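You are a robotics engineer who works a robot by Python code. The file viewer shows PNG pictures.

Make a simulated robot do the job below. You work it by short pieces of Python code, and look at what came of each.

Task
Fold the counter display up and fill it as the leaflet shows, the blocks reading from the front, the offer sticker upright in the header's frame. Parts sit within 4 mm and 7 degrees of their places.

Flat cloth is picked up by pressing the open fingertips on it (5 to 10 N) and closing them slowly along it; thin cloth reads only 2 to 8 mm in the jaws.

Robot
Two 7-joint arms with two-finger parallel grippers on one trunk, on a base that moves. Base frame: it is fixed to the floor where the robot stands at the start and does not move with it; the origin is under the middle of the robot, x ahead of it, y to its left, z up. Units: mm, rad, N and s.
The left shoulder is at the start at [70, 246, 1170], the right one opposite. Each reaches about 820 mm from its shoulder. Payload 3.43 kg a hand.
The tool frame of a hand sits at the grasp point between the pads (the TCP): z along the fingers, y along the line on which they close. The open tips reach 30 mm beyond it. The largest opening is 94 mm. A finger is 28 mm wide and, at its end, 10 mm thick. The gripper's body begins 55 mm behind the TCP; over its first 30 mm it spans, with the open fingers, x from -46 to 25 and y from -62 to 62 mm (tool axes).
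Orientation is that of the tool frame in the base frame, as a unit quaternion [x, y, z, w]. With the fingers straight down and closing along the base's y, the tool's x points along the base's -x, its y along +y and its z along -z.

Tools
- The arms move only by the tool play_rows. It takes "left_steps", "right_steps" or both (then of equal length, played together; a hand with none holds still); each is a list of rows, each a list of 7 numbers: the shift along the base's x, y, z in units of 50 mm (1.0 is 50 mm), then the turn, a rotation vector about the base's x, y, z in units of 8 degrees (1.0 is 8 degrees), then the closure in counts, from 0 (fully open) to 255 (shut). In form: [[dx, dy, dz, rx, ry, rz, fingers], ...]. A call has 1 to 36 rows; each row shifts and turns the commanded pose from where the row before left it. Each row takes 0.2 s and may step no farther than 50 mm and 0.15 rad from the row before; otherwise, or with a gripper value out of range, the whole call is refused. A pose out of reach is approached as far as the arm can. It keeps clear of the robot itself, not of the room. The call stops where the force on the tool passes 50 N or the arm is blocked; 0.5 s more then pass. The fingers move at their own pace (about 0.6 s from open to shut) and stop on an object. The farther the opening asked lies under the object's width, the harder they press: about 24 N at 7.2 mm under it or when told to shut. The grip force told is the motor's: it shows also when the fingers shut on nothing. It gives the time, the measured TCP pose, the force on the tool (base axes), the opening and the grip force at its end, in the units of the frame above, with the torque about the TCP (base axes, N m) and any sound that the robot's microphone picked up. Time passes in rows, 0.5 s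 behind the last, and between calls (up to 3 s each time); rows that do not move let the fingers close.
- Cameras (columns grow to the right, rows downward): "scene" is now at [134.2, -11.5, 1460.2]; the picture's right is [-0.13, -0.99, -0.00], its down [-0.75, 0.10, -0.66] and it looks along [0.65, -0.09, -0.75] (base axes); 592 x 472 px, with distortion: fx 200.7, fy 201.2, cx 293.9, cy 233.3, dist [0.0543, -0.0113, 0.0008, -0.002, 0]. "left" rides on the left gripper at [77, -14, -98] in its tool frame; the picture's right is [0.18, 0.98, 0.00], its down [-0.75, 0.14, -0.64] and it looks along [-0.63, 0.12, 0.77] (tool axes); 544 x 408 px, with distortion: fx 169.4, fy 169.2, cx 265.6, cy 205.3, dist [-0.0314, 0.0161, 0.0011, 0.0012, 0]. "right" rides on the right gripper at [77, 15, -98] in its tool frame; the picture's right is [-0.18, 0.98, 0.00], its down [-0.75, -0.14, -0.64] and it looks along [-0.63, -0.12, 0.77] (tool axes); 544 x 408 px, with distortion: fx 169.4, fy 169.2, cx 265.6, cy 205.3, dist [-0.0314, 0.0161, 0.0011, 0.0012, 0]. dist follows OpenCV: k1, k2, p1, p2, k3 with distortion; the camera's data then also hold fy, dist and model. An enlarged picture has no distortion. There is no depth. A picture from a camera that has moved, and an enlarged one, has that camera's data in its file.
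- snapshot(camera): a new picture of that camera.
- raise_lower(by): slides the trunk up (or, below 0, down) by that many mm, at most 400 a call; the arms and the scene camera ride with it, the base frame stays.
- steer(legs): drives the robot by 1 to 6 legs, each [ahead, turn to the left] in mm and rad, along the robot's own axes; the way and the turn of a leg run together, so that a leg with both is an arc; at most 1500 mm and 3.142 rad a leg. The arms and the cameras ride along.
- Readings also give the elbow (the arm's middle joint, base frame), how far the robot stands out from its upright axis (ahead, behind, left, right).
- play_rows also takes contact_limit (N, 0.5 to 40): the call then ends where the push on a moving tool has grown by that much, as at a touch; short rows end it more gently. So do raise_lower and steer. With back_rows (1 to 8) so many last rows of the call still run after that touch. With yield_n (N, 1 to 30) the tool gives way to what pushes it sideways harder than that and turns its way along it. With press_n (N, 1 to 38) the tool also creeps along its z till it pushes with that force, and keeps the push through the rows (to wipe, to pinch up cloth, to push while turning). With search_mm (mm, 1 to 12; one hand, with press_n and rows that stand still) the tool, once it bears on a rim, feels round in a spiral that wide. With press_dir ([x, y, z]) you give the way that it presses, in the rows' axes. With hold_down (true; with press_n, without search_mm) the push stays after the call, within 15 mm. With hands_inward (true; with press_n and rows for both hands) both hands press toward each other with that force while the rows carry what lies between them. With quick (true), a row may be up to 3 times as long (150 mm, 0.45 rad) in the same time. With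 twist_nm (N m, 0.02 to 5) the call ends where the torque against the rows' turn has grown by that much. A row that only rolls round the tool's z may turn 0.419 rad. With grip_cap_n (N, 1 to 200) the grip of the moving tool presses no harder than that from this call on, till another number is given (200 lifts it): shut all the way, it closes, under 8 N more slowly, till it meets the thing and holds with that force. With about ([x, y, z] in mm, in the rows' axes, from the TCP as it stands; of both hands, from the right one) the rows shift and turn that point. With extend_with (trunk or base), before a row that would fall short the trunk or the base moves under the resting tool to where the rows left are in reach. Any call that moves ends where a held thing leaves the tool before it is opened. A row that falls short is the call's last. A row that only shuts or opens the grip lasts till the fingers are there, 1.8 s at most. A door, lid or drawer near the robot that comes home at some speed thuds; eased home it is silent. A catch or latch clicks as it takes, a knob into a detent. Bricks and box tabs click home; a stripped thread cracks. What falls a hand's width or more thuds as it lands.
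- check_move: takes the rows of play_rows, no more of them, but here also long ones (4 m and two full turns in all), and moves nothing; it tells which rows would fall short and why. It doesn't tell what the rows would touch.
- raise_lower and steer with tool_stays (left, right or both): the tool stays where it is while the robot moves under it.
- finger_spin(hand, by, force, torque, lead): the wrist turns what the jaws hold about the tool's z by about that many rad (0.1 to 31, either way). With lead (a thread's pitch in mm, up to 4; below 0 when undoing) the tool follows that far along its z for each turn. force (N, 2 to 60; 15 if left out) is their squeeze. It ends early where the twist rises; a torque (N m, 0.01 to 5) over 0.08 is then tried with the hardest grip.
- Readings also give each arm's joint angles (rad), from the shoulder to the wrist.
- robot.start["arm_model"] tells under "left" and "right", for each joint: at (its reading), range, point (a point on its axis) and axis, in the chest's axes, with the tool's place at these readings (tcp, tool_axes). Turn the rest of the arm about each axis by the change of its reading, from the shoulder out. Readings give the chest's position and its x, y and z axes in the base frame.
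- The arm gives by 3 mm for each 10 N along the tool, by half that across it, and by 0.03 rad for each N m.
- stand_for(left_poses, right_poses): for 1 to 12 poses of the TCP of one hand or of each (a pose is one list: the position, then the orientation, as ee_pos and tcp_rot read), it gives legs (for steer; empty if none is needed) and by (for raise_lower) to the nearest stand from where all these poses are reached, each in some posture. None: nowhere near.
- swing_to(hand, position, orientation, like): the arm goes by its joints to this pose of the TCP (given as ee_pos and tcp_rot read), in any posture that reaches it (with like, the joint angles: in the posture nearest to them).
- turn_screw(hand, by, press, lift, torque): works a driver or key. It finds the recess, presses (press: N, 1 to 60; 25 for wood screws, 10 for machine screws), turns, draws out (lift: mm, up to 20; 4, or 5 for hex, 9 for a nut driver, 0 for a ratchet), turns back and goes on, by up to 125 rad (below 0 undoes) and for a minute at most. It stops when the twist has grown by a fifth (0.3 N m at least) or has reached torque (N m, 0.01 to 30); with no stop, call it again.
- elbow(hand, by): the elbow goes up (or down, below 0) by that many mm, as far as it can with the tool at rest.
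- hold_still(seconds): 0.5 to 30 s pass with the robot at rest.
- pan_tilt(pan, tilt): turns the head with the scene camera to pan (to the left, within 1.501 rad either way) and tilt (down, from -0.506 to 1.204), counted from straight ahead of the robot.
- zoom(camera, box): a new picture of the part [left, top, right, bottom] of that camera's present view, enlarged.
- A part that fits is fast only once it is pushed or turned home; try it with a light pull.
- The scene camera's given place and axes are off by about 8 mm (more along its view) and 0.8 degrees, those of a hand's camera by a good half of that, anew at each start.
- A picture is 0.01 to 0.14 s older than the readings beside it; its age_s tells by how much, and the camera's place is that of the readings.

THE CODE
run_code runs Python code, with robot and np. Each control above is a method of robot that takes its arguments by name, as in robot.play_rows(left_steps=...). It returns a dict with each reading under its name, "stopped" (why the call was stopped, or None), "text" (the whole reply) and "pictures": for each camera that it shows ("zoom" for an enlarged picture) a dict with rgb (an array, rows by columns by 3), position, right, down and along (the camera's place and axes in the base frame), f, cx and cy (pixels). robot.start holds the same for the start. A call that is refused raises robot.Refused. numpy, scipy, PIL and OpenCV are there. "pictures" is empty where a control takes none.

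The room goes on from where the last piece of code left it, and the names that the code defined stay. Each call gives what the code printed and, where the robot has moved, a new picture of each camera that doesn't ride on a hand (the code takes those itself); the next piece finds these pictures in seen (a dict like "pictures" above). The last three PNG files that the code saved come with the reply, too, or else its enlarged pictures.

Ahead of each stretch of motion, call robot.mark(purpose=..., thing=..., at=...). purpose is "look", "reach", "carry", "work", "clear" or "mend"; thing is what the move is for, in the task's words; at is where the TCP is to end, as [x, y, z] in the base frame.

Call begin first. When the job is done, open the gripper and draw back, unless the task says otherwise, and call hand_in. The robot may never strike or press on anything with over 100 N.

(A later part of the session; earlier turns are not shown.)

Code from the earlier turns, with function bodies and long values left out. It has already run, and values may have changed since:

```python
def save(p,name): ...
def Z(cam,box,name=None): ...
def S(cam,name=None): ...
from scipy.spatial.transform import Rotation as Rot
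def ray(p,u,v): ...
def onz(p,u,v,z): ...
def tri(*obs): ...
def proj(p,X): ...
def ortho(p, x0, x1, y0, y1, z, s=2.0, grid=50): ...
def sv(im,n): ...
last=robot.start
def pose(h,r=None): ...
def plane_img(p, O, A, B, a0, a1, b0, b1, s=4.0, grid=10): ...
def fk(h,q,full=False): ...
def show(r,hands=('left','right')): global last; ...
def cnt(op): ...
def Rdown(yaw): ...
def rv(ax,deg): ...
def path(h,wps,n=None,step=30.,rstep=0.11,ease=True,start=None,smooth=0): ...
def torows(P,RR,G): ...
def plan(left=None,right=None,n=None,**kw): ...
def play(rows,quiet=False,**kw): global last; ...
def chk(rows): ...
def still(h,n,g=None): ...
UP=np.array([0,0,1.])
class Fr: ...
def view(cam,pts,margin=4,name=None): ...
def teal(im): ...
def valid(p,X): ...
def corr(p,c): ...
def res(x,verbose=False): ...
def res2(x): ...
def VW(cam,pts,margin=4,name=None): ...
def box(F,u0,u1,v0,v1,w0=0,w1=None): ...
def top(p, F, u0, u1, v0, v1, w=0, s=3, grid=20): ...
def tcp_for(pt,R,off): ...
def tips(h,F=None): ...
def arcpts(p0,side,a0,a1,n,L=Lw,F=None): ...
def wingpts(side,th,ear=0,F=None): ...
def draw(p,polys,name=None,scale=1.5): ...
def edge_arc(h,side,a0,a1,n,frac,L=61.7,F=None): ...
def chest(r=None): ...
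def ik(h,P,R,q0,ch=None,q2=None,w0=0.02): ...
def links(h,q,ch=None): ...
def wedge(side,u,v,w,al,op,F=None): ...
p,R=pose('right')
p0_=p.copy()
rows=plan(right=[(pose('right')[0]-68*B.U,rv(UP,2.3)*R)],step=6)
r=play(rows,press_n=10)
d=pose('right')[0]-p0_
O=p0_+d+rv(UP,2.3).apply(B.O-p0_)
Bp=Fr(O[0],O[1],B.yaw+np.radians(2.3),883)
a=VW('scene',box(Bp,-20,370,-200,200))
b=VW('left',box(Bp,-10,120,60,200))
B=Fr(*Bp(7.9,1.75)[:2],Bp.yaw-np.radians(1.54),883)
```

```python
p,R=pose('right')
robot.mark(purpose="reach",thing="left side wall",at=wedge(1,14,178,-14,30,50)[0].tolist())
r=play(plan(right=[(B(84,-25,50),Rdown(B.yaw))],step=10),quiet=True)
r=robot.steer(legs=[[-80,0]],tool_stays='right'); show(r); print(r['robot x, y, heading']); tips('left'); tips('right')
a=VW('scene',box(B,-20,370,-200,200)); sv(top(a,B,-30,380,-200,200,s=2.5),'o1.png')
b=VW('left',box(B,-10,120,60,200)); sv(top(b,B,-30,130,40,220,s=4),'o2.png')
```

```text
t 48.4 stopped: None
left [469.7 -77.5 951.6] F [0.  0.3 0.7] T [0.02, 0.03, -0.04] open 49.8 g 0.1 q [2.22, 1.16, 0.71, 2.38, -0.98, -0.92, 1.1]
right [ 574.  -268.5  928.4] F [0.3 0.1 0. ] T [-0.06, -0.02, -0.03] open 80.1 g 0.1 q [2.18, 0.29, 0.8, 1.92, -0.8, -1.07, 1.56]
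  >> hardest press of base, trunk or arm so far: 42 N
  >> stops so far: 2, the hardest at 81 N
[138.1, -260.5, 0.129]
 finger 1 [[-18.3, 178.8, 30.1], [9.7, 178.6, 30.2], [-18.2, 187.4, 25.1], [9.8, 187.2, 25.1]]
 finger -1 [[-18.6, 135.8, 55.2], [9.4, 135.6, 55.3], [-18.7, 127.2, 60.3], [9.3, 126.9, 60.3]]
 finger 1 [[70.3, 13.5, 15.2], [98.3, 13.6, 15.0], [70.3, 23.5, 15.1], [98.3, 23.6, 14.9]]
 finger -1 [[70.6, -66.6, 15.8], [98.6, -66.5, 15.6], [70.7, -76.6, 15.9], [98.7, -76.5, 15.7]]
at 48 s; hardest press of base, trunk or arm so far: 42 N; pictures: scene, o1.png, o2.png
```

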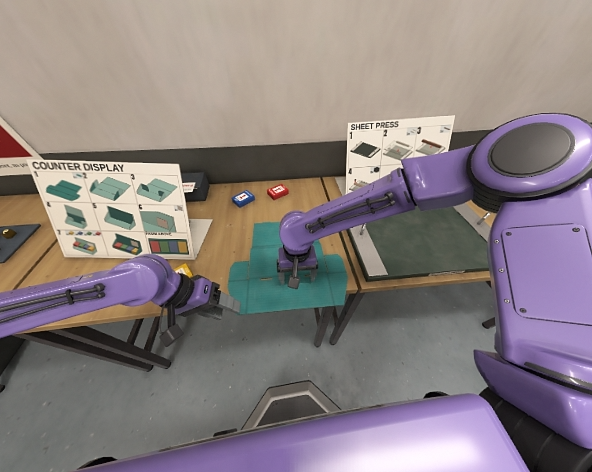

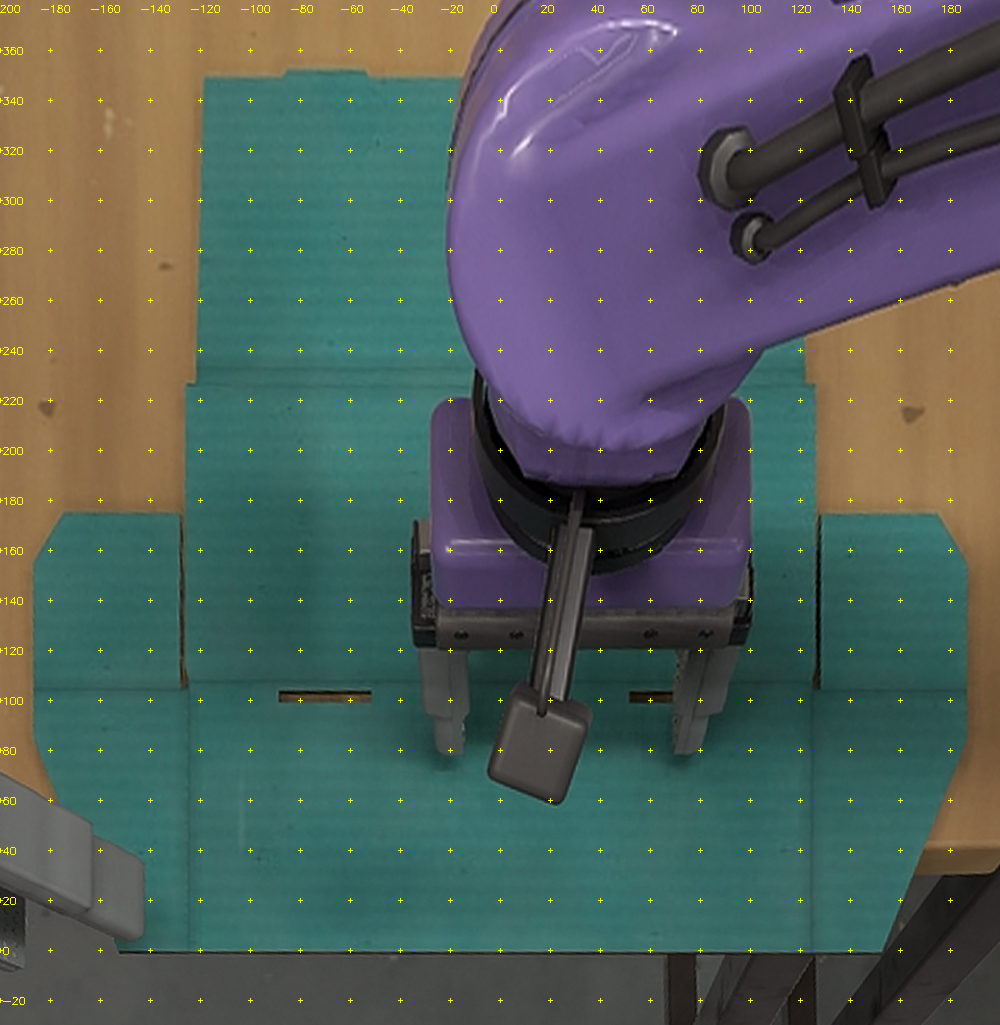

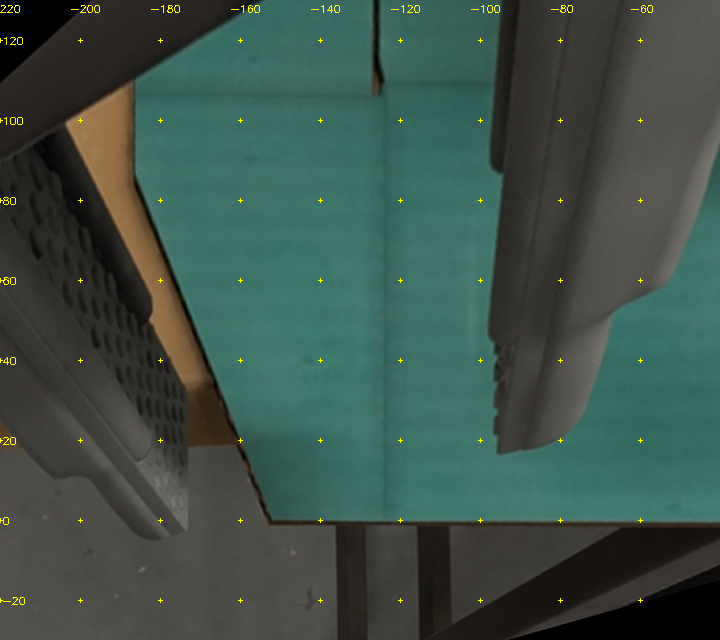

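```python
def touch_down(h,F_hold,z=912.5):
    p,R=pose(h)
    r=play(plan(**{h:[([p[0],p[1],z+3],None)]},step=6,ease=False),quiet=True)
    return play(still(h,5),press_n=F_hold,hold_down=True)
def wing_tip(th,s,d,al=30):
    t=np.radians(th); a=np.radians(al)
    if th<=90-al: E=np.array([s*np.cos(t)+1.5*np.sin(t),s*np.sin(t)-1.5*np.cos(t)]); T=E-d*np.array([np.sin(a),np.cos(a)])
    else: r_=s-d; T=np.array([r_*np.cos(t)+1.5*np.sin(t),r_*np.sin(t)-1.5*np.cos(t)])
    return 125.3+T[0],T[1]-1.5
robot.mark(purpose="reach",thing="left side wall",at=wedge(1,13,160,-16,30,50)[0].tolist())
rows=plan(left=[wedge(1,13,170,8,30,50),wedge(1,13,166,-8,30,50),wedge(1,13,160,-16,30,50)],right=[([*pose('right')[0][:2],915.5],None)],step=10)
r=play(rows,quiet=True)
r=play(still('right',5),press_n=14,hold_down=True); tips('left')
robot.mark(purpose="work",thing="fold the left side wall up",at=wedge(1,13,*wing_tip(60,38.5,9),30,50)[0].tolist())
wps=[wedge(1,13,*wing_tip(th,38.5,15-6*min(th,40)/40),30,50) for th in range(0,61,6)]
r=play(plan(left=wps,step=5),contact_limit=14); tips('left')
a=VW('left',box(B,-5,180,110,195,0,60)); b=VW('scene',box(B,-5,180,110,195,0,60))
for p_,n_ in((a,'o1.png'),(b,'o2.png')): draw(p_,[wingpts(1,t) for t in(30,60)],n_)
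```

```text
t 51.6 stopped: None
left [487.1 -94.2 907.5] F [-0.1 -0.2 -0.1] T [0.0, -0.02, 0.0] open 49.8 g 0.1 q [2.06, 0.98, 0.72, 2.27, -1.09, -0.72, 1.07]
right [ 574.1 -267.3  912.7] F [-1.9 -1.5 14.9] T [0.13, 0.03, 0.02] open 79.5 g 0.1 q [2.15, 0.27, 0.78, 1.91, -0.84, -1.02, 1.56]
  >> right joints allow a turn about the tool's z of: [2.269, -5.061]
  >> hardest press of base, trunk or arm so far: 42 N
  >> stops so far: 2, the hardest at 81 N
 finger 1 [[-2.2, 160.7, -14.0], [25.8, 160.8, -13.9], [-2.2, 169.4, -19.0], [25.8, 169.4, -18.9]]
 finger -1 [[-2.2, 117.7, 11.0], [25.8, 117.7, 11.1], [-2.3, 109.0, 16.1], [25.7, 109.1, 16.1]]
t 54.4 stopped: None
left [ 489.8 -112.8  944. ] F [-1.4  3.3 -2.4] T [0.05, 0.11, 0.07] open 50.5 g 1.5 q [2.13, 0.94, 0.78, 2.29, -1.0, -0.78, 1.16]
right [ 574.1 -267.2  912.7] F [ 0.  -1.8 15.5] T [0.16, 0.09, -0.02] open 79.5 g 0.1 q [2.15, 0.27, 0.77, 1.91, -0.85, -1.02, 1.56]
  >> left joints allow a turn about the tool's z of: [4.363, -3.665]
  >> hardest press of base, trunk or arm so far: 42 N
  >> stops so far: 2, the hardest at 81 N
 finger 1 [[-1.3, 142.5, 22.5], [26.7, 142.6, 22.4], [-1.3, 151.2, 17.5], [26.7, 151.3, 17.4]]
 finger -1 [[-1.1, 98.7, 47.6], [26.9, 98.7, 47.4], [-1.1, 90.0, 52.5], [26.9, 90.1, 52.4]]
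at 54 s; hardest press of base, trunk or arm so far: 42 N; pictures: scene, o1.png, o2.png
```

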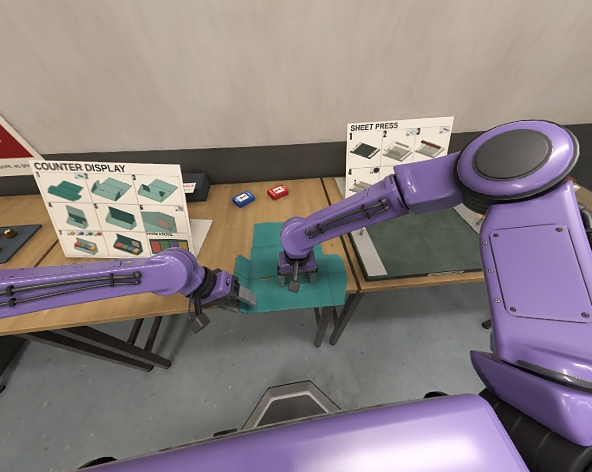

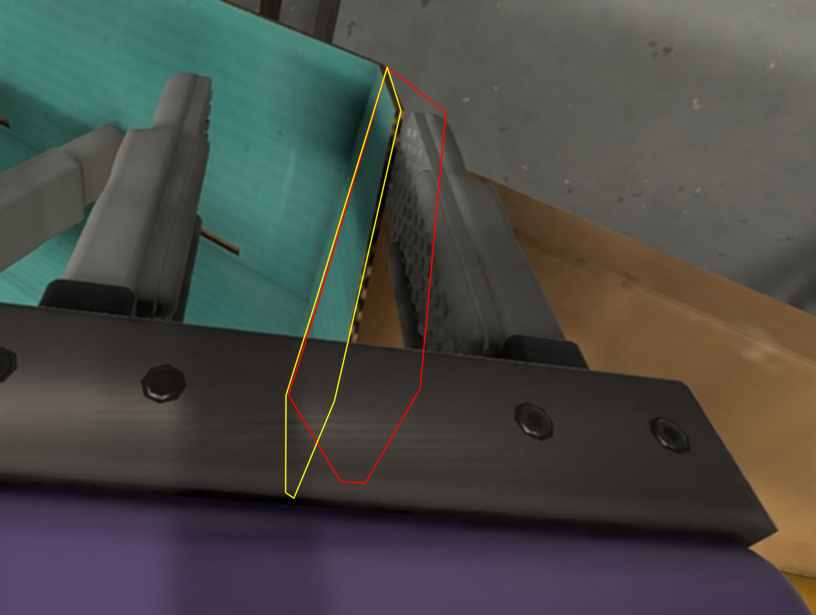

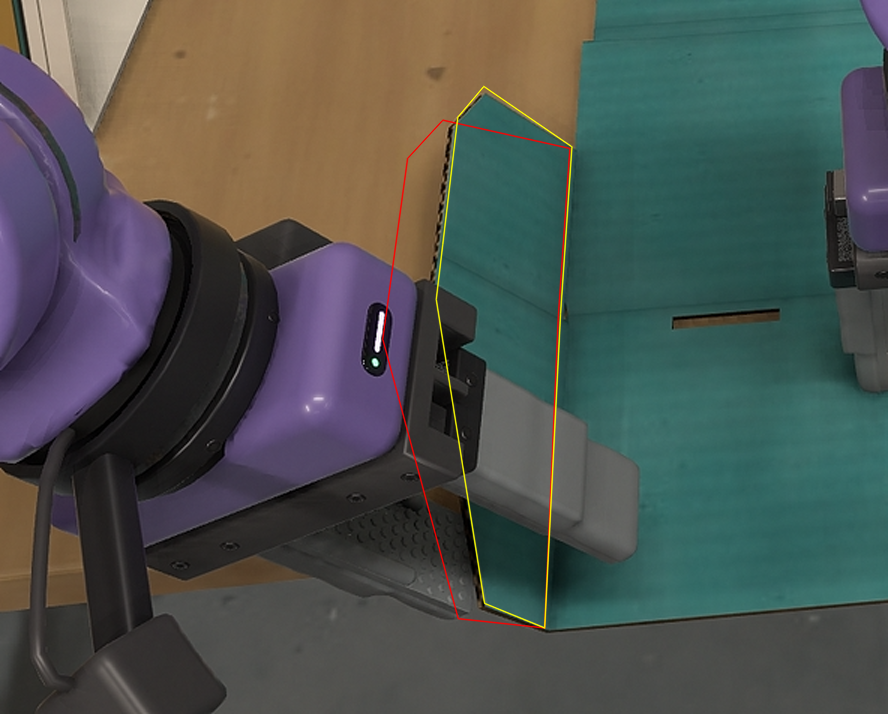

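```python
def push_pt(side,u,th,r_,al=30,op=50): return wedge(side,u,side*wing_tip(th,r_,0,al=90)[0],wing_tip(th,r_,0,al=90)[1],al,op)
robot.mark(purpose="work",thing="fold the left side wall up",at=push_pt(1,45,116,37)[0].tolist())
wps=[push_pt(1,13+32*min(1,(th-60)/36),th,29.5+7.5*min(1,(th-60)/36)) for th in (66,72,78,84,90,96,102,108,113,117)]
r=play(plan(left=wps,step=6)); tips('left')
b=VW('scene',box(B,-5,180,90,175,0,60)); a=VW('right',box(B,-5,180,90,150,0,60))
for p_,n_ in((a,'o1.png'),(b,'o2.png')): draw(p_,[wingpts(1,t) for t in(105,115)],n_)
```

```text
t 57.0 stopped: None
left [ 523.1 -142.4  953.6] F [-1.2  2.4 -0.5] T [0.12, 0.05, 0.01] open 50.5 g 1.3 q [2.09, 0.79, 0.87, 2.17, -0.92, -0.76, 1.16]
right [ 574.2 -267.3  912.7] F [-0.5 -1.3 14.1] T [0.14, 0.04, -0.04] open 79.6 g 0.0 q [2.15, 0.27, 0.77, 1.91, -0.84, -1.02, 1.56]
  >> left joints allow a turn about the tool's z of: [4.363, -3.491]
  >> hardest press of base, trunk or arm so far: 42 N
  >> stops so far: 2, the hardest at 81 N
 finger 1 [[29.9, 110.3, 32.0], [57.9, 110.4, 32.1], [29.9, 119.0, 27.0], [57.9, 119.0, 27.1]]
 finger -1 [[29.9, 66.6, 57.2], [57.9, 66.6, 57.3], [29.9, 57.9, 62.2], [57.9, 57.9, 62.3]]
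at 57 s; hardest press of base, trunk or arm so far: 42 N; pictures: scene, o1.png, o2.png
```

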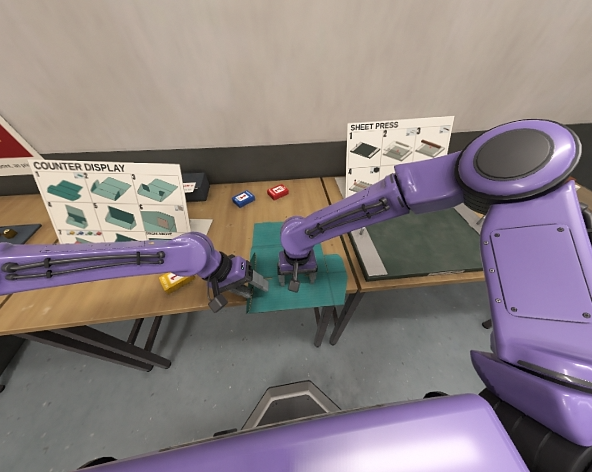

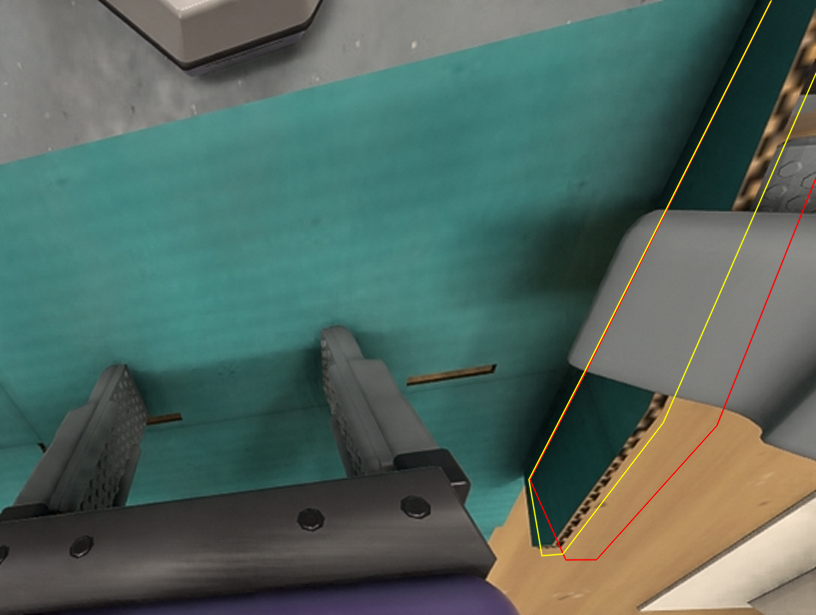

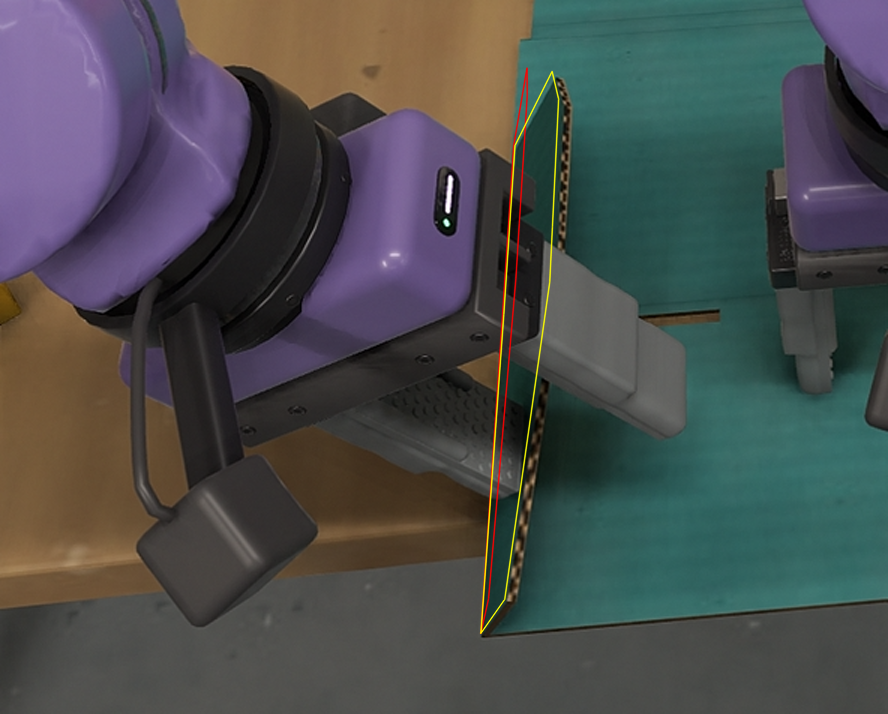

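```python
robot.mark(purpose="clear",thing="left side wall",at=push_pt(1,45,74,37)[0].tolist())
r=play(plan(left=[push_pt(1,45,th,37) for th in(105,92,82,74)],step=8)); tips('left')
b=VW('scene',box(B,-5,180,100,165,0,60)); a=VW('right',box(B,60,180,100,150,0,60))
for p_,n_ in((a,'o1.png'),(b,'o2.png')): draw(p_,[wingpts(1,t) for t in(80,90,100)],n_)
```

```text
t 59.1 stopped: None
left [ 524.6 -117.6  957.2] F [-1.2  1.3  0.3] T [0.0, 0.01, -0.03] open 50.2 g 0.3 q [2.1, 0.88, 0.85, 2.17, -0.87, -0.82, 1.09]
right [ 574.2 -267.3  912.7] F [ 0.2 -0.6 14.8] T [0.11, 0.01, 0.05] open 79.6 g 0.1 q [2.15, 0.27, 0.77, 1.91, -0.84, -1.02, 1.56]
  >> left joints allow a turn about the tool's z of: [4.363, -3.491]
  >> hardest press of base, trunk or arm so far: 42 N
  >> stops so far: 2, the hardest at 81 N
 finger 1 [[33.1, 134.7, 35.7], [61.1, 134.7, 35.6], [33.1, 143.4, 30.7], [61.1, 143.4, 30.6]]
 finger -1 [[33.2, 91.3, 60.8], [61.2, 91.3, 60.8], [33.2, 82.6, 65.8], [61.2, 82.6, 65.8]]
at 59 s; hardest press of base, trunk or arm so far: 42 N; pictures: scene, o1.png, o2.png
```

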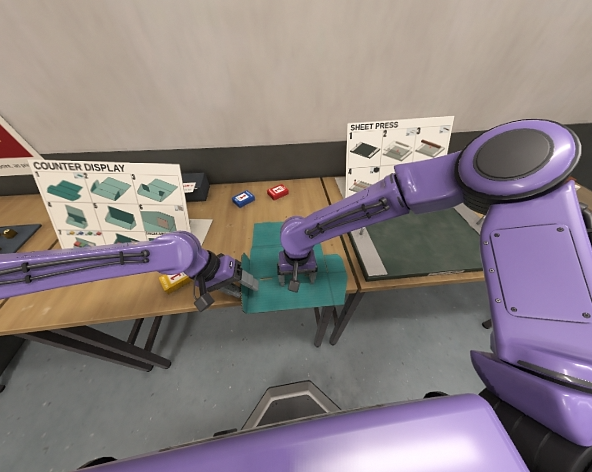

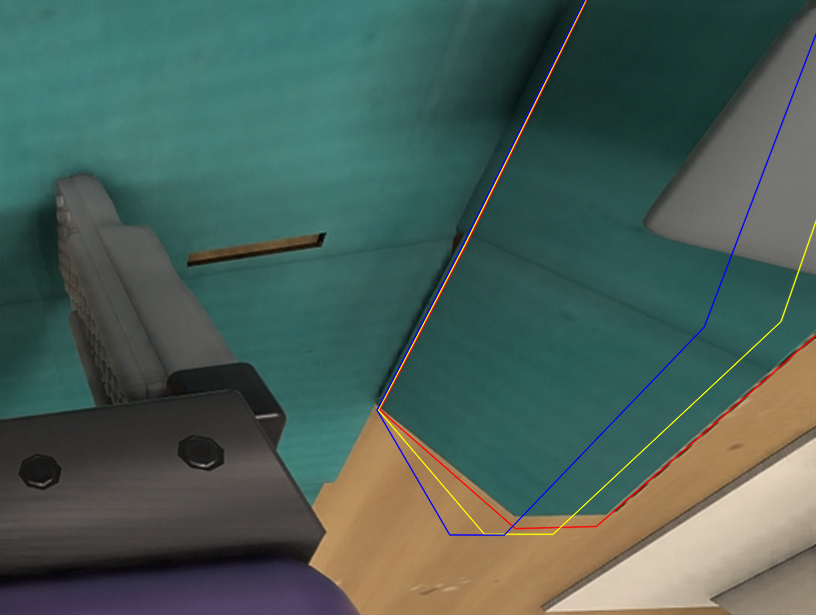

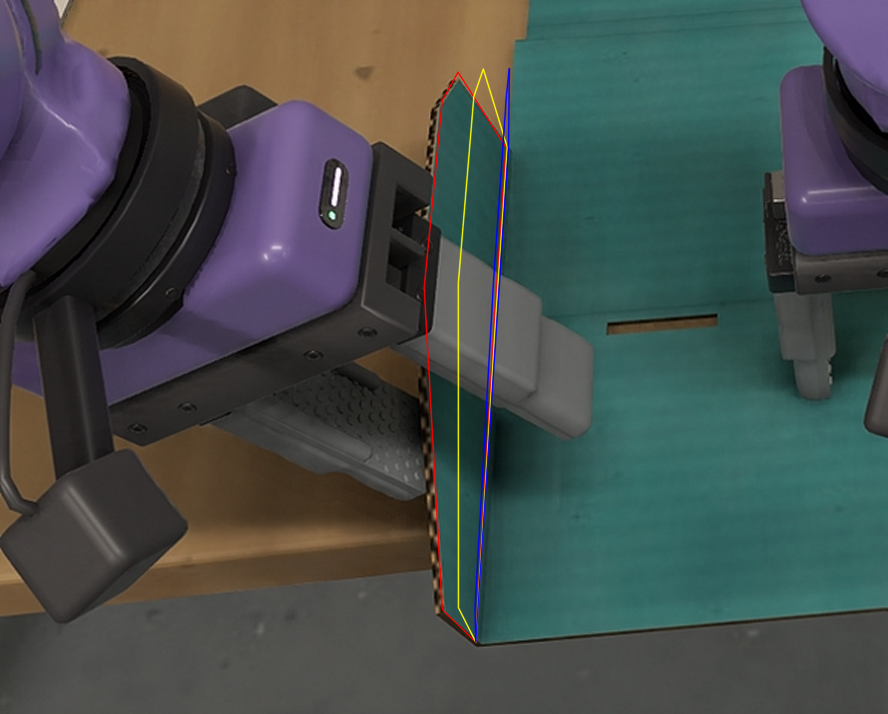

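```python
p,R=pose('left')
r=play(plan(left=[(p+22*B.V-[0,0,4],None)],step=8)); tips('left')
b=VW('scene',box(B,-5,180,100,185,0,60)); a=VW('left',box(B,-5,100,110,175,0,60))
for p_,n_ in((a,'o1.png'),(b,'o2.png')): draw(p_,[wingpts(1,t) for t in(50,60,70,80)],n_)
```

```text
t 60.5 stopped: None
left [524.5 -97.  951.1] F [-0.8  0.2  1.1] T [0.02, 0.01, 0.03] open 50.2 g 0.1 q [2.09, 0.95, 0.84, 2.17, -0.87, -0.87, 1.04]
right [ 574.2 -267.3  912.7] F [-0.3 -1.8 14.4] T [0.08, 0.05, -0.02] open 79.6 g 0.0 q [2.15, 0.27, 0.77, 1.91, -0.85, -1.02, 1.56]
  >> left joints allow a turn about the tool's z of: [4.189, -3.491]
  >> hardest press of base, trunk or arm so far: 42 N
  >> stops so far: 2, the hardest at 81 N
 finger 1 [[34.6, 155.3, 29.6], [62.6, 155.3, 29.5], [34.6, 164.0, 24.6], [62.6, 163.9, 24.5]]
 finger -1 [[34.7, 111.8, 54.7], [62.7, 111.8, 54.7], [34.7, 103.2, 59.7], [62.7, 103.2, 59.7]]
at 61 s; hardest press of base, trunk or arm so far: 42 N; pictures: scene, o1.png, o2.png
```

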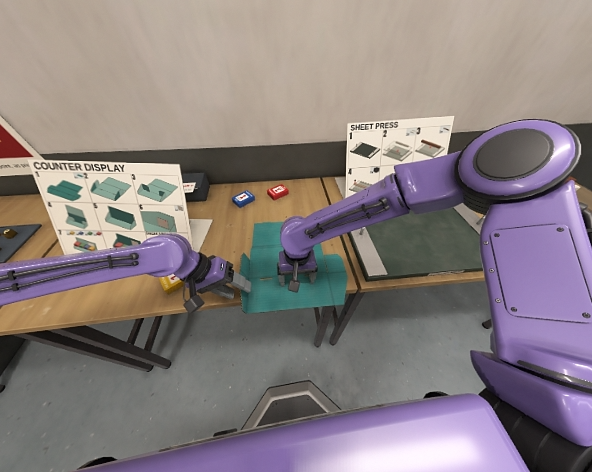

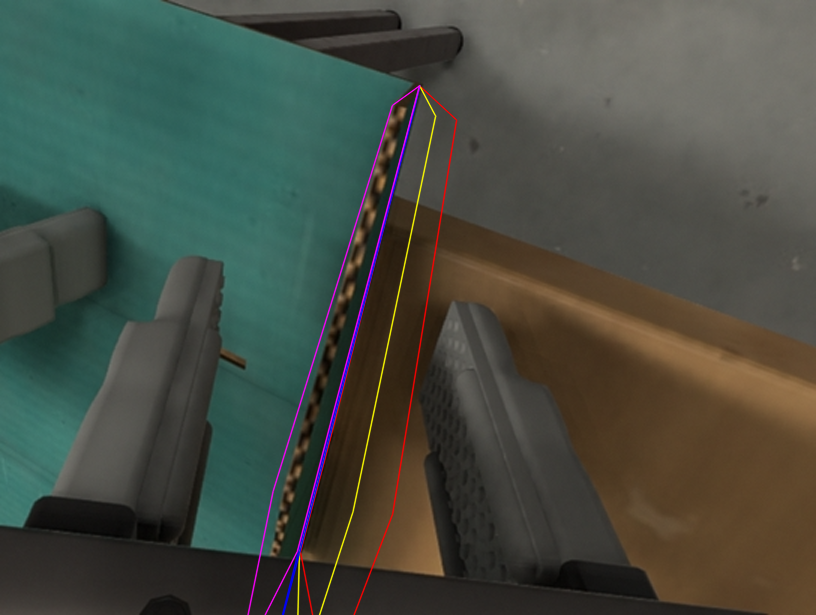

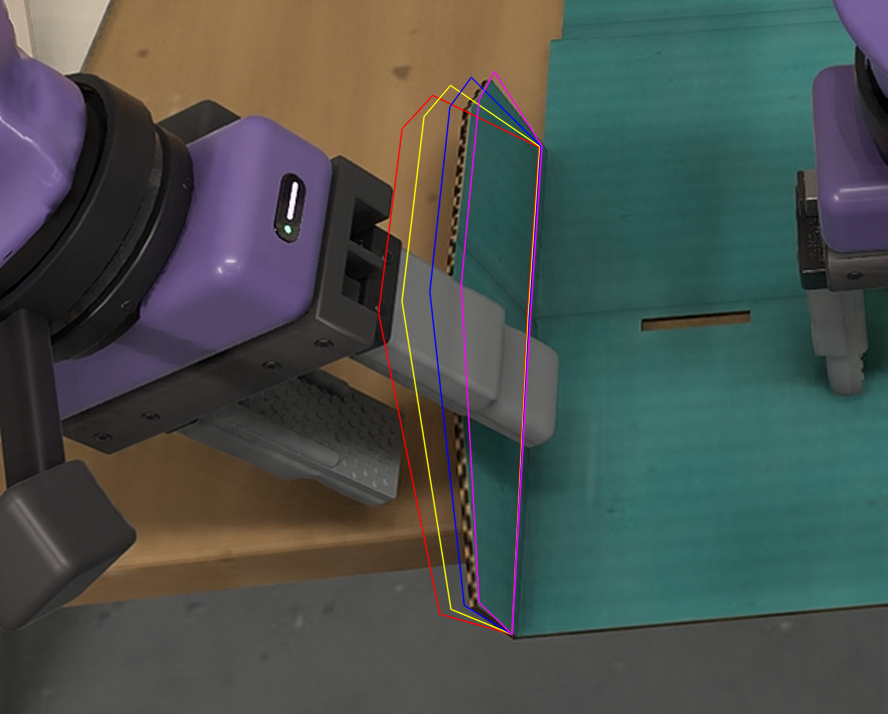

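```python
robot.mark(purpose="work",thing="fold the left side wall up",at=push_pt(1,46,128.5,37)[0].tolist())
r=play(plan(left=[push_pt(1,46,th,37) for th in(74,85,95,105,115,122,128.5)],step=9)); tips('left')
a0_=VW('right',box(B,60,180,80,130,0,60)); draw(a0_,[wingpts(1,t) for t in(125,130,135)],'o3.png')
robot.mark(purpose="clear",thing="left side wall",at=push_pt(1,46,76,39)[0].tolist())
r=play(plan(left=[push_pt(1,46,th,39) for th in(115,100,88,76)],step=10)); tips('left')
b=VW('scene',box(B,-5,180,100,165,0,60)); a=VW('right',box(B,60,180,100,150,0,60))
for p_,n_ in((a,'o1.png'),(b,'o2.png')): draw(p_,[wingpts(1,t) for t in(85,90,95)],n_)
```

```text
t 62.7 stopped: None
left [ 525.3 -147.   950.7] F [0.1 2.9 1.2] T [0.09, -0.06, -0.01] open 50.0 g 0.3 q [2.08, 0.77, 0.88, 2.16, -0.92, -0.76, 1.17]
right [ 574.2 -267.3  912.7] F [-1.3 -1.7 14.4] T [0.11, 0.01, 0.01] open 79.6 g 0.1 q [2.15, 0.27, 0.77, 1.91, -0.84, -1.02, 1.56]
  >> left joints allow a turn about the tool's z of: [4.363, -3.491]
  >> hardest press of base, trunk or arm so far: 42 N
  >> stops so far: 2, the hardest at 81 N
 finger 1 [[31.5, 105.4, 29.3], [59.5, 105.5, 29.2], [31.5, 114.1, 24.3], [59.5, 114.2, 24.2]]
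 finger -1 [[31.6, 62.0, 54.1], [59.6, 62.1, 54.0], [31.7, 53.4, 59.1], [59.7, 53.4, 59.0]]
t 64.4 stopped: None
left [ 521.5 -116.5  957.3] F [ 0.2  0.6 -0.6] T [-0.03, 0.04, -0.01] open 50.0 g 0.0 q [2.11, 0.89, 0.84, 2.19, -0.89, -0.82, 1.09]
right [ 574.2 -267.3  912.7] F [-0.2 -0.2 14.7] T [0.13, -0.01, 0.02] open 79.6 g 0.0 q [2.15, 0.27, 0.77, 1.91, -0.84, -1.02, 1.56]
  >> left joints allow a turn about the tool's z of: [4.363, -3.491]
  >> hardest press of base, trunk or arm so far: 42 N
  >> stops so far: 2, the hardest at 81 N
 finger 1 [[30.5, 135.8, 35.7], [58.5, 135.7, 35.9], [30.6, 144.4, 30.6], [58.6, 144.3, 30.8]]
 finger -1 [[30.3, 92.6, 61.0], [58.3, 92.6, 61.2], [30.2, 84.0, 66.0], [58.2, 84.0, 66.3]]
at 64 s; hardest press of base, trunk or arm so far: 42 N; pictures: scene, o3.png, o1.png, o2.png
```

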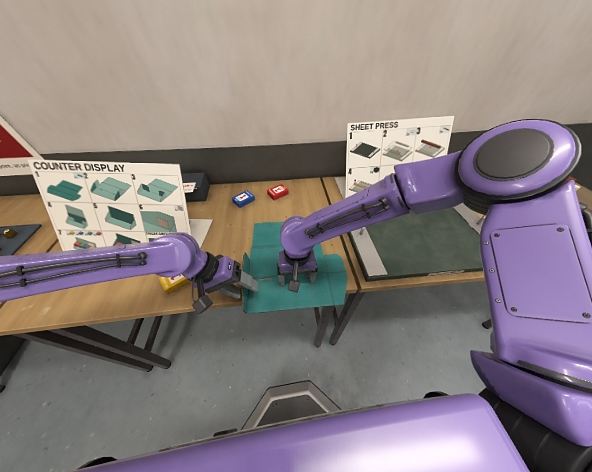

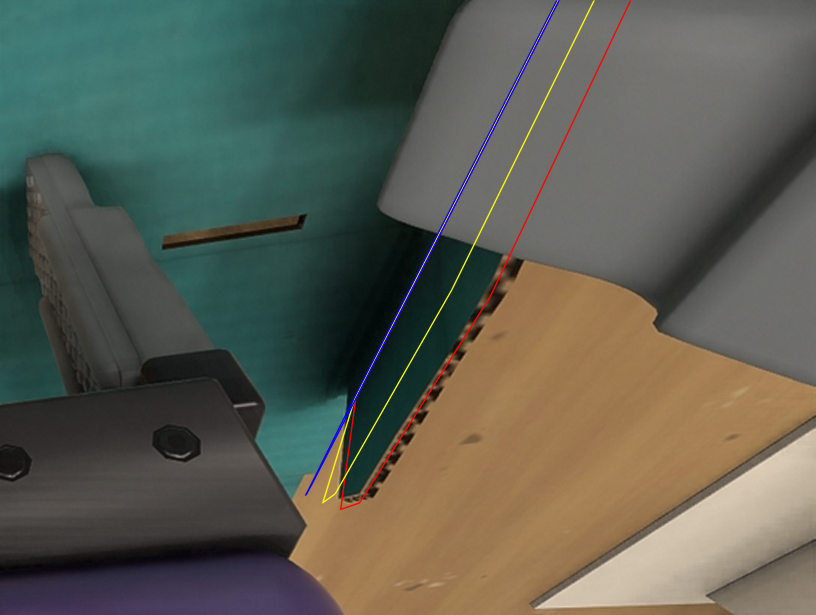

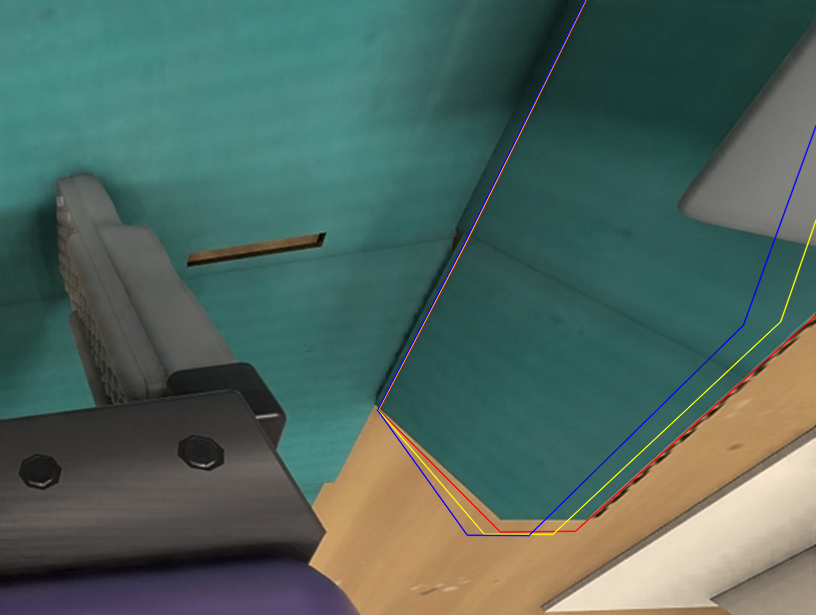

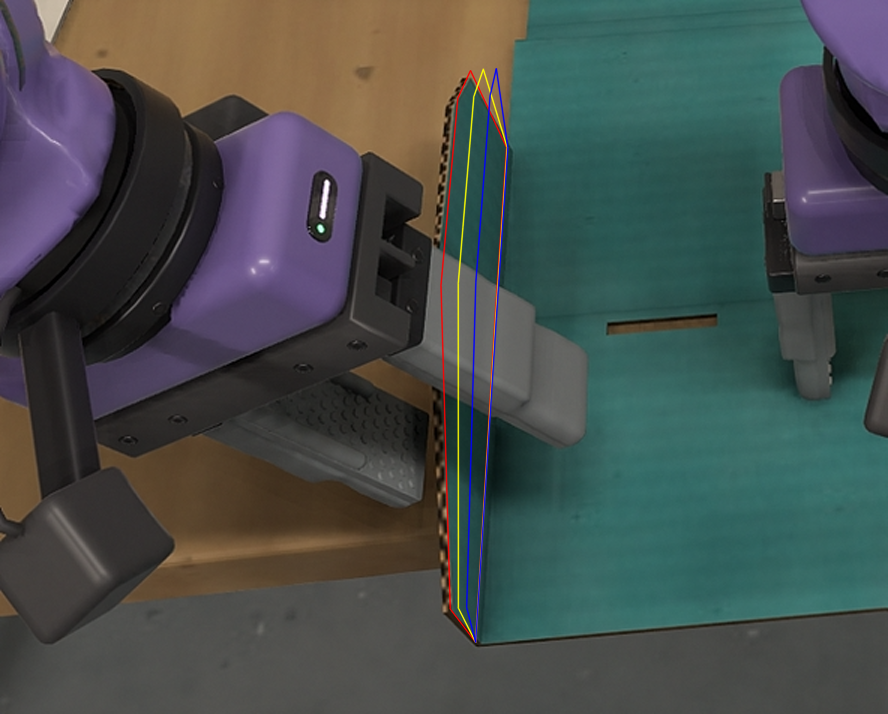

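```python
robot.mark(purpose="work",thing="fold the left side wall up",at=push_pt(1,46,133.5,37)[0].tolist())
r=play(plan(left=[push_pt(1,46,th,37) for th in(85,95,105,115,122,128,133.5)],step=9),quiet=True); tips('left')
a0_=VW('right',box(B,60,180,70,130,0,60)); draw(a0_,[wingpts(1,t) for t in(125,130,135)],'o3.png')
robot.mark(purpose="clear",thing="left side wall",at=push_pt(1,46,80,42)[0].tolist())
r=play(plan(left=[push_pt(1,46,th,r_) for th,r_ in((118,38),(100,40),(88,41),(80,42))],step=10)); tips('left')
b=VW('scene',box(B,-5,180,100,165,0,60)); a=VW('right',box(B,60,180,100,150,0,60))
for p_,n_ in((a,'o1.png'),(b,'o2.png')): draw(p_,[wingpts(1,t) for t in(85,90,95)],n_)
```

```text
finger 1 [[31.6, 103.3, 27.3], [59.6, 103.3, 27.3], [31.6, 112.0, 22.4], [59.6, 112.0, 22.4]]
 finger -1 [[31.7, 59.6, 52.1], [59.7, 59.6, 52.1], [31.7, 50.9, 57.1], [59.7, 50.9, 57.0]]
t 67.9 stopped: None
left [ 524.6 -120.5  959.8] F [0.7 0.5 0.3] T [0.0, 0.0, 0.01] open 49.8 g 0.0 q [2.11, 0.87, 0.85, 2.17, -0.86, -0.82, 1.09]
right [ 574.2 -267.3  912.7] F [-1.1  0.2 14.1] T [0.16, 0.01, 0.01] open 79.6 g 0.0 q [2.15, 0.27, 0.78, 1.91, -0.84, -1.02, 1.56]
  >> left joints allow a turn about the tool's z of: [4.363, -3.491]
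  >> hardest press of base, trunk or arm so far: 42 N
  >> stops so far: 2, the hardest at 81 N
 finger 1 [[33.0, 131.6, 38.4], [61.0, 131.6, 38.3], [33.0, 140.2, 33.3], [61.0, 140.3, 33.3]]
 finger -1 [[33.0, 88.5, 63.4], [61.0, 88.5, 63.4], [33.0, 79.9, 68.4], [61.0, 79.9, 68.4]]
at 68 s; hardest press of base, trunk or arm so far: 42 N; pictures: scene, o3.png, o1.png, o2.png
```

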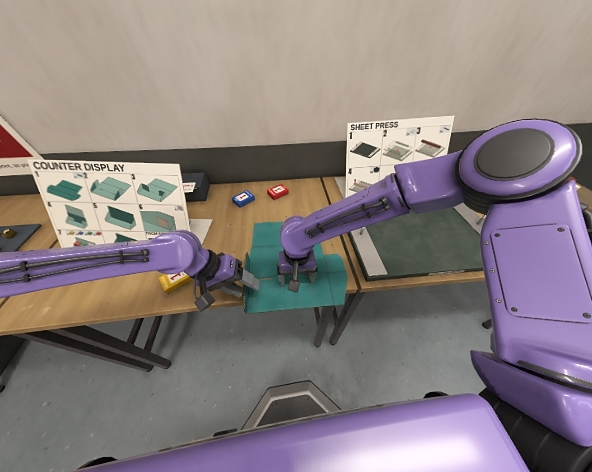

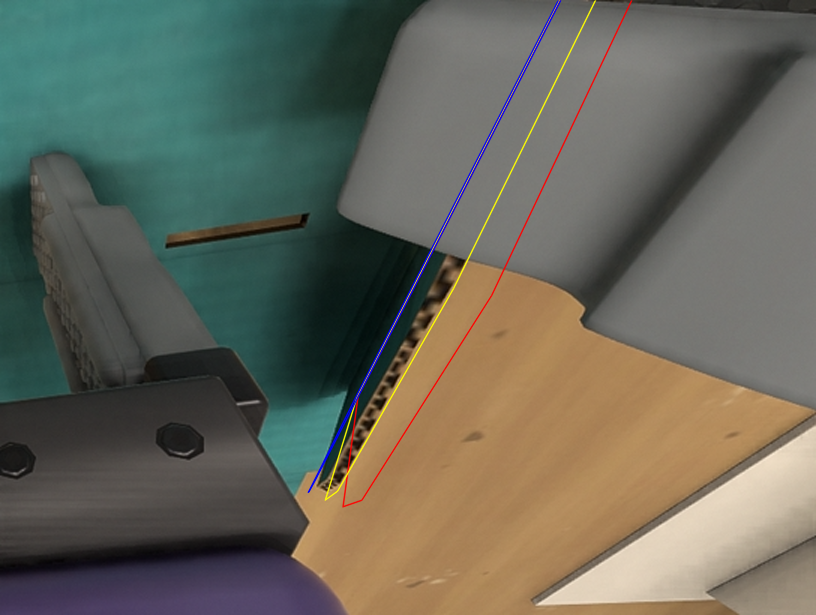

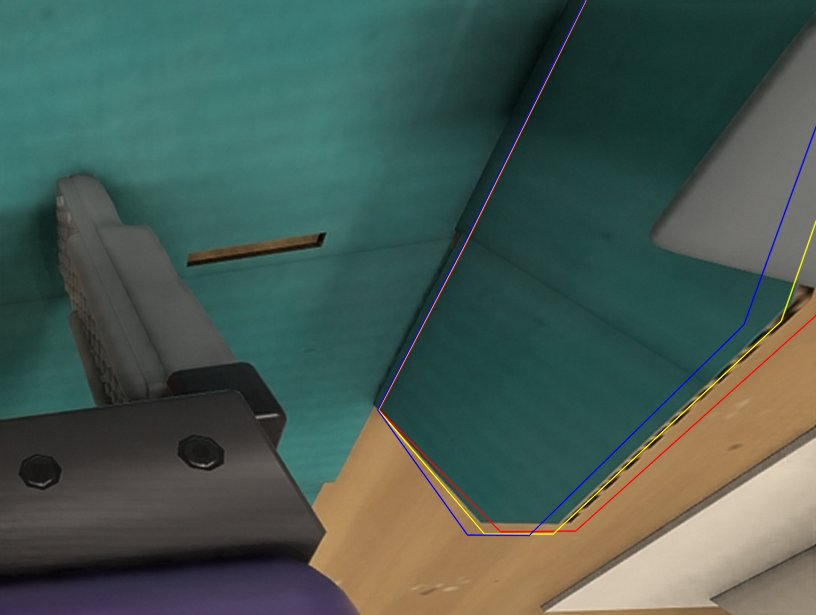

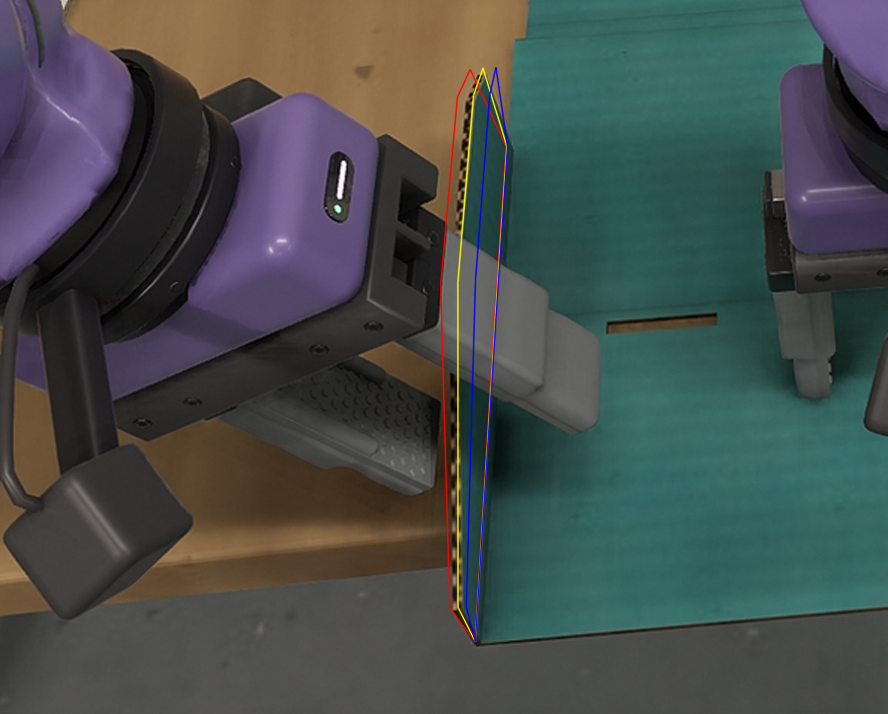

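```python
def poses_of(h,rows):
    p,R=pose(h); out=[]
    for w in rows[h+'_steps']:
        p=p+50*np.array(w[:3]); R=Rot.from_rotvec(np.radians(8)*np.array(w[3:6]))*R; out.append((p,R))
    return out
def seg_dist(A,Bb):
    return min(np.linalg.norm(a_-b_) for a_ in A for b_ in Bb)
def chain(h,q):
    c,C=chest(); p,Rm,pts,_=fk(h,q,True); L=(C@pts.T).T+c; P=C@p+c; Rm=C@Rm
    return np.vstack([np.linspace(L[3],L[5],8),np.linspace(L[5],P-75*Rm[:,2],5),[P+Rm@[70,0,-100]]])
def pre(rows):
    Q={}
    for h in('left','right'):
        q=np.array(last[h+'_joint angles']); n=len(next(iter(rows.values()))); qs=[]
        if h+'_steps' in rows:
            es=[]
            for p,R in poses_of(h,rows): q,e=ik(h,p,R,q); qs.append(q); es.append(e)
            qs=np.array(qs); print(h,'qend',qs[-1],'q2min %.2f'%qs[:,1].min(),'err %.1f'%max(es),'elbow',links(h,qs[-1])[3].round(0))
        else: qs=[q]*n
        Q[h]=qs
    print('min arm-arm axis distance %.0f'%min(seg_dist(chain('left',a_),chain('right',b_)) for a_,b_ in zip(Q['left'],Q['right'])),'rows',n)
    chk(rows)
pl_,Rl_=pose('left'); pr_,Rr_=pose('right')
rows=plan(left=[(pl_+[0,0,30]+6*B.V,None),(B(62,105,118),rv(B.U,-18)*Rdown(B.yaw)),(B(80,45,112),rv(B.U,-3)*Rdown(B.yaw),cnt(70)),(B(84,30,75),Rdown(B.yaw),cnt(80)),(B(84,25,33),None)],
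          right=[(pr_+[0,0,22],None),(B(55,-115,62),rv(B.U,18)*Rdown(B.yaw),cnt(60)),wedge(-1,19,-172,14,30,50),wedge(-1,19,-170,-6,30,50),wedge(-1,19,-163,-16,30,50)],step=20,rstep=0.09,smooth=1)
pre(rows)
```

```text
left qend [ 2.1   0.06  0.86  1.73 -0.74 -1.07  1.51] q2min 0.06 err 0.0 elbow [ 434.   22. 1299.]
right qend [ 2.26  1.29  0.5   2.33 -1.1  -0.86  1.01] q2min 0.28 err 0.0 elbow [ 362. -756. 1209.]
min arm-arm axis distance 193 rows 14
CHECK: every row is in reach
at 68 s; hardest press of base, trunk or arm so far: 42 N; pictures: scene
```

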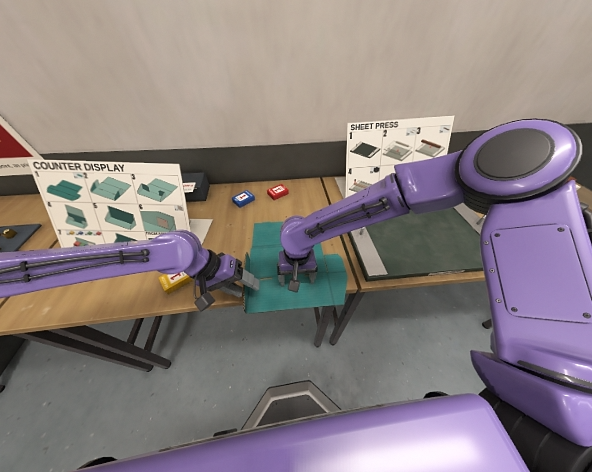

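```python
rows=plan(left=[(pl_+[0,0,30]+6*B.V,None),(B(62,105,118),rv(B.U,-18)*Rdown(B.yaw)),(B(80,45,112),rv(B.U,-3)*Rdown(B.yaw),cnt(70)),(B(84,30,75),Rdown(B.yaw),cnt(80)),(B(84,25,33),None)],
          right=[(pr_+[0,0,22],None),(B(55,-115,62),rv(B.U,18)*Rdown(B.yaw),cnt(60)),wedge(-1,19,-172,20,30,50),wedge(-1,19,-172,7,30,50)],step=18,rstep=0.09,smooth=1)
robot.mark(purpose="reach",thing="right side wall",at=wedge(-1,19,-163,-16,30,50)[0].tolist())
r=play(rows,quiet=True)
r=play(still('left',5),press_n=14,hold_down=True); tips('left'); tips('right')
a=VW('scene',box(B,-20,240,-200,200)); sv(top(a,B,-30,240,-200,200,s=2.5),'o1.png')
b=VW('right',box(B,-10,120,-200,-60)); sv(top(b,B,-30,130,-220,-40,s=4),'o2.png')
```

```text
t 73.6 stopped: None
left [ 569.9 -218.   913.1] F [ 1.7 -0.3 15.3] T [0.05, -0.02, -0.06] open 79.4 g 0.1 q [2.08, 0.07, 0.87, 1.73, -0.76, -1.07, 1.53]
right [ 518.1 -414.5  923.5] F [-0.8 -0.6  0.1] T [0.0, -0.02, -0.05] open 49.9 g 0.1 q [2.38, 1.35, 0.44, 2.35, -1.03, -0.97, 1.01]
  >> left joints allow a turn about the tool's z of: [5.061, -1.92]
  >> hardest press of base, trunk or arm so far: 42 N
  >> stops so far: 2, the hardest at 81 N
 finger 1 [[70.5, 64.1, 0.1], [98.5, 64.1, 0.1], [70.4, 74.1, 0.1], [98.4, 74.1, 0.1]]
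 finger -1 [[70.6, -15.3, 0.1], [98.6, -15.3, 0.1], [70.6, -25.3, 0.1], [98.6, -25.3, 0.1]]
 finger 1 [[3.1, -131.0, 26.9], [31.1, -130.8, 26.7], [3.1, -122.3, 31.9], [31.1, -122.1, 31.6]]
 finger -1 [[3.2, -174.3, 2.2], [31.2, -174.2, 2.0], [3.2, -183.0, -2.8], [31.2, -182.8, -3.0]]
at 74 s; hardest press of base, trunk or arm so far: 42 N; pictures: scene, o1.png, o2.png
```

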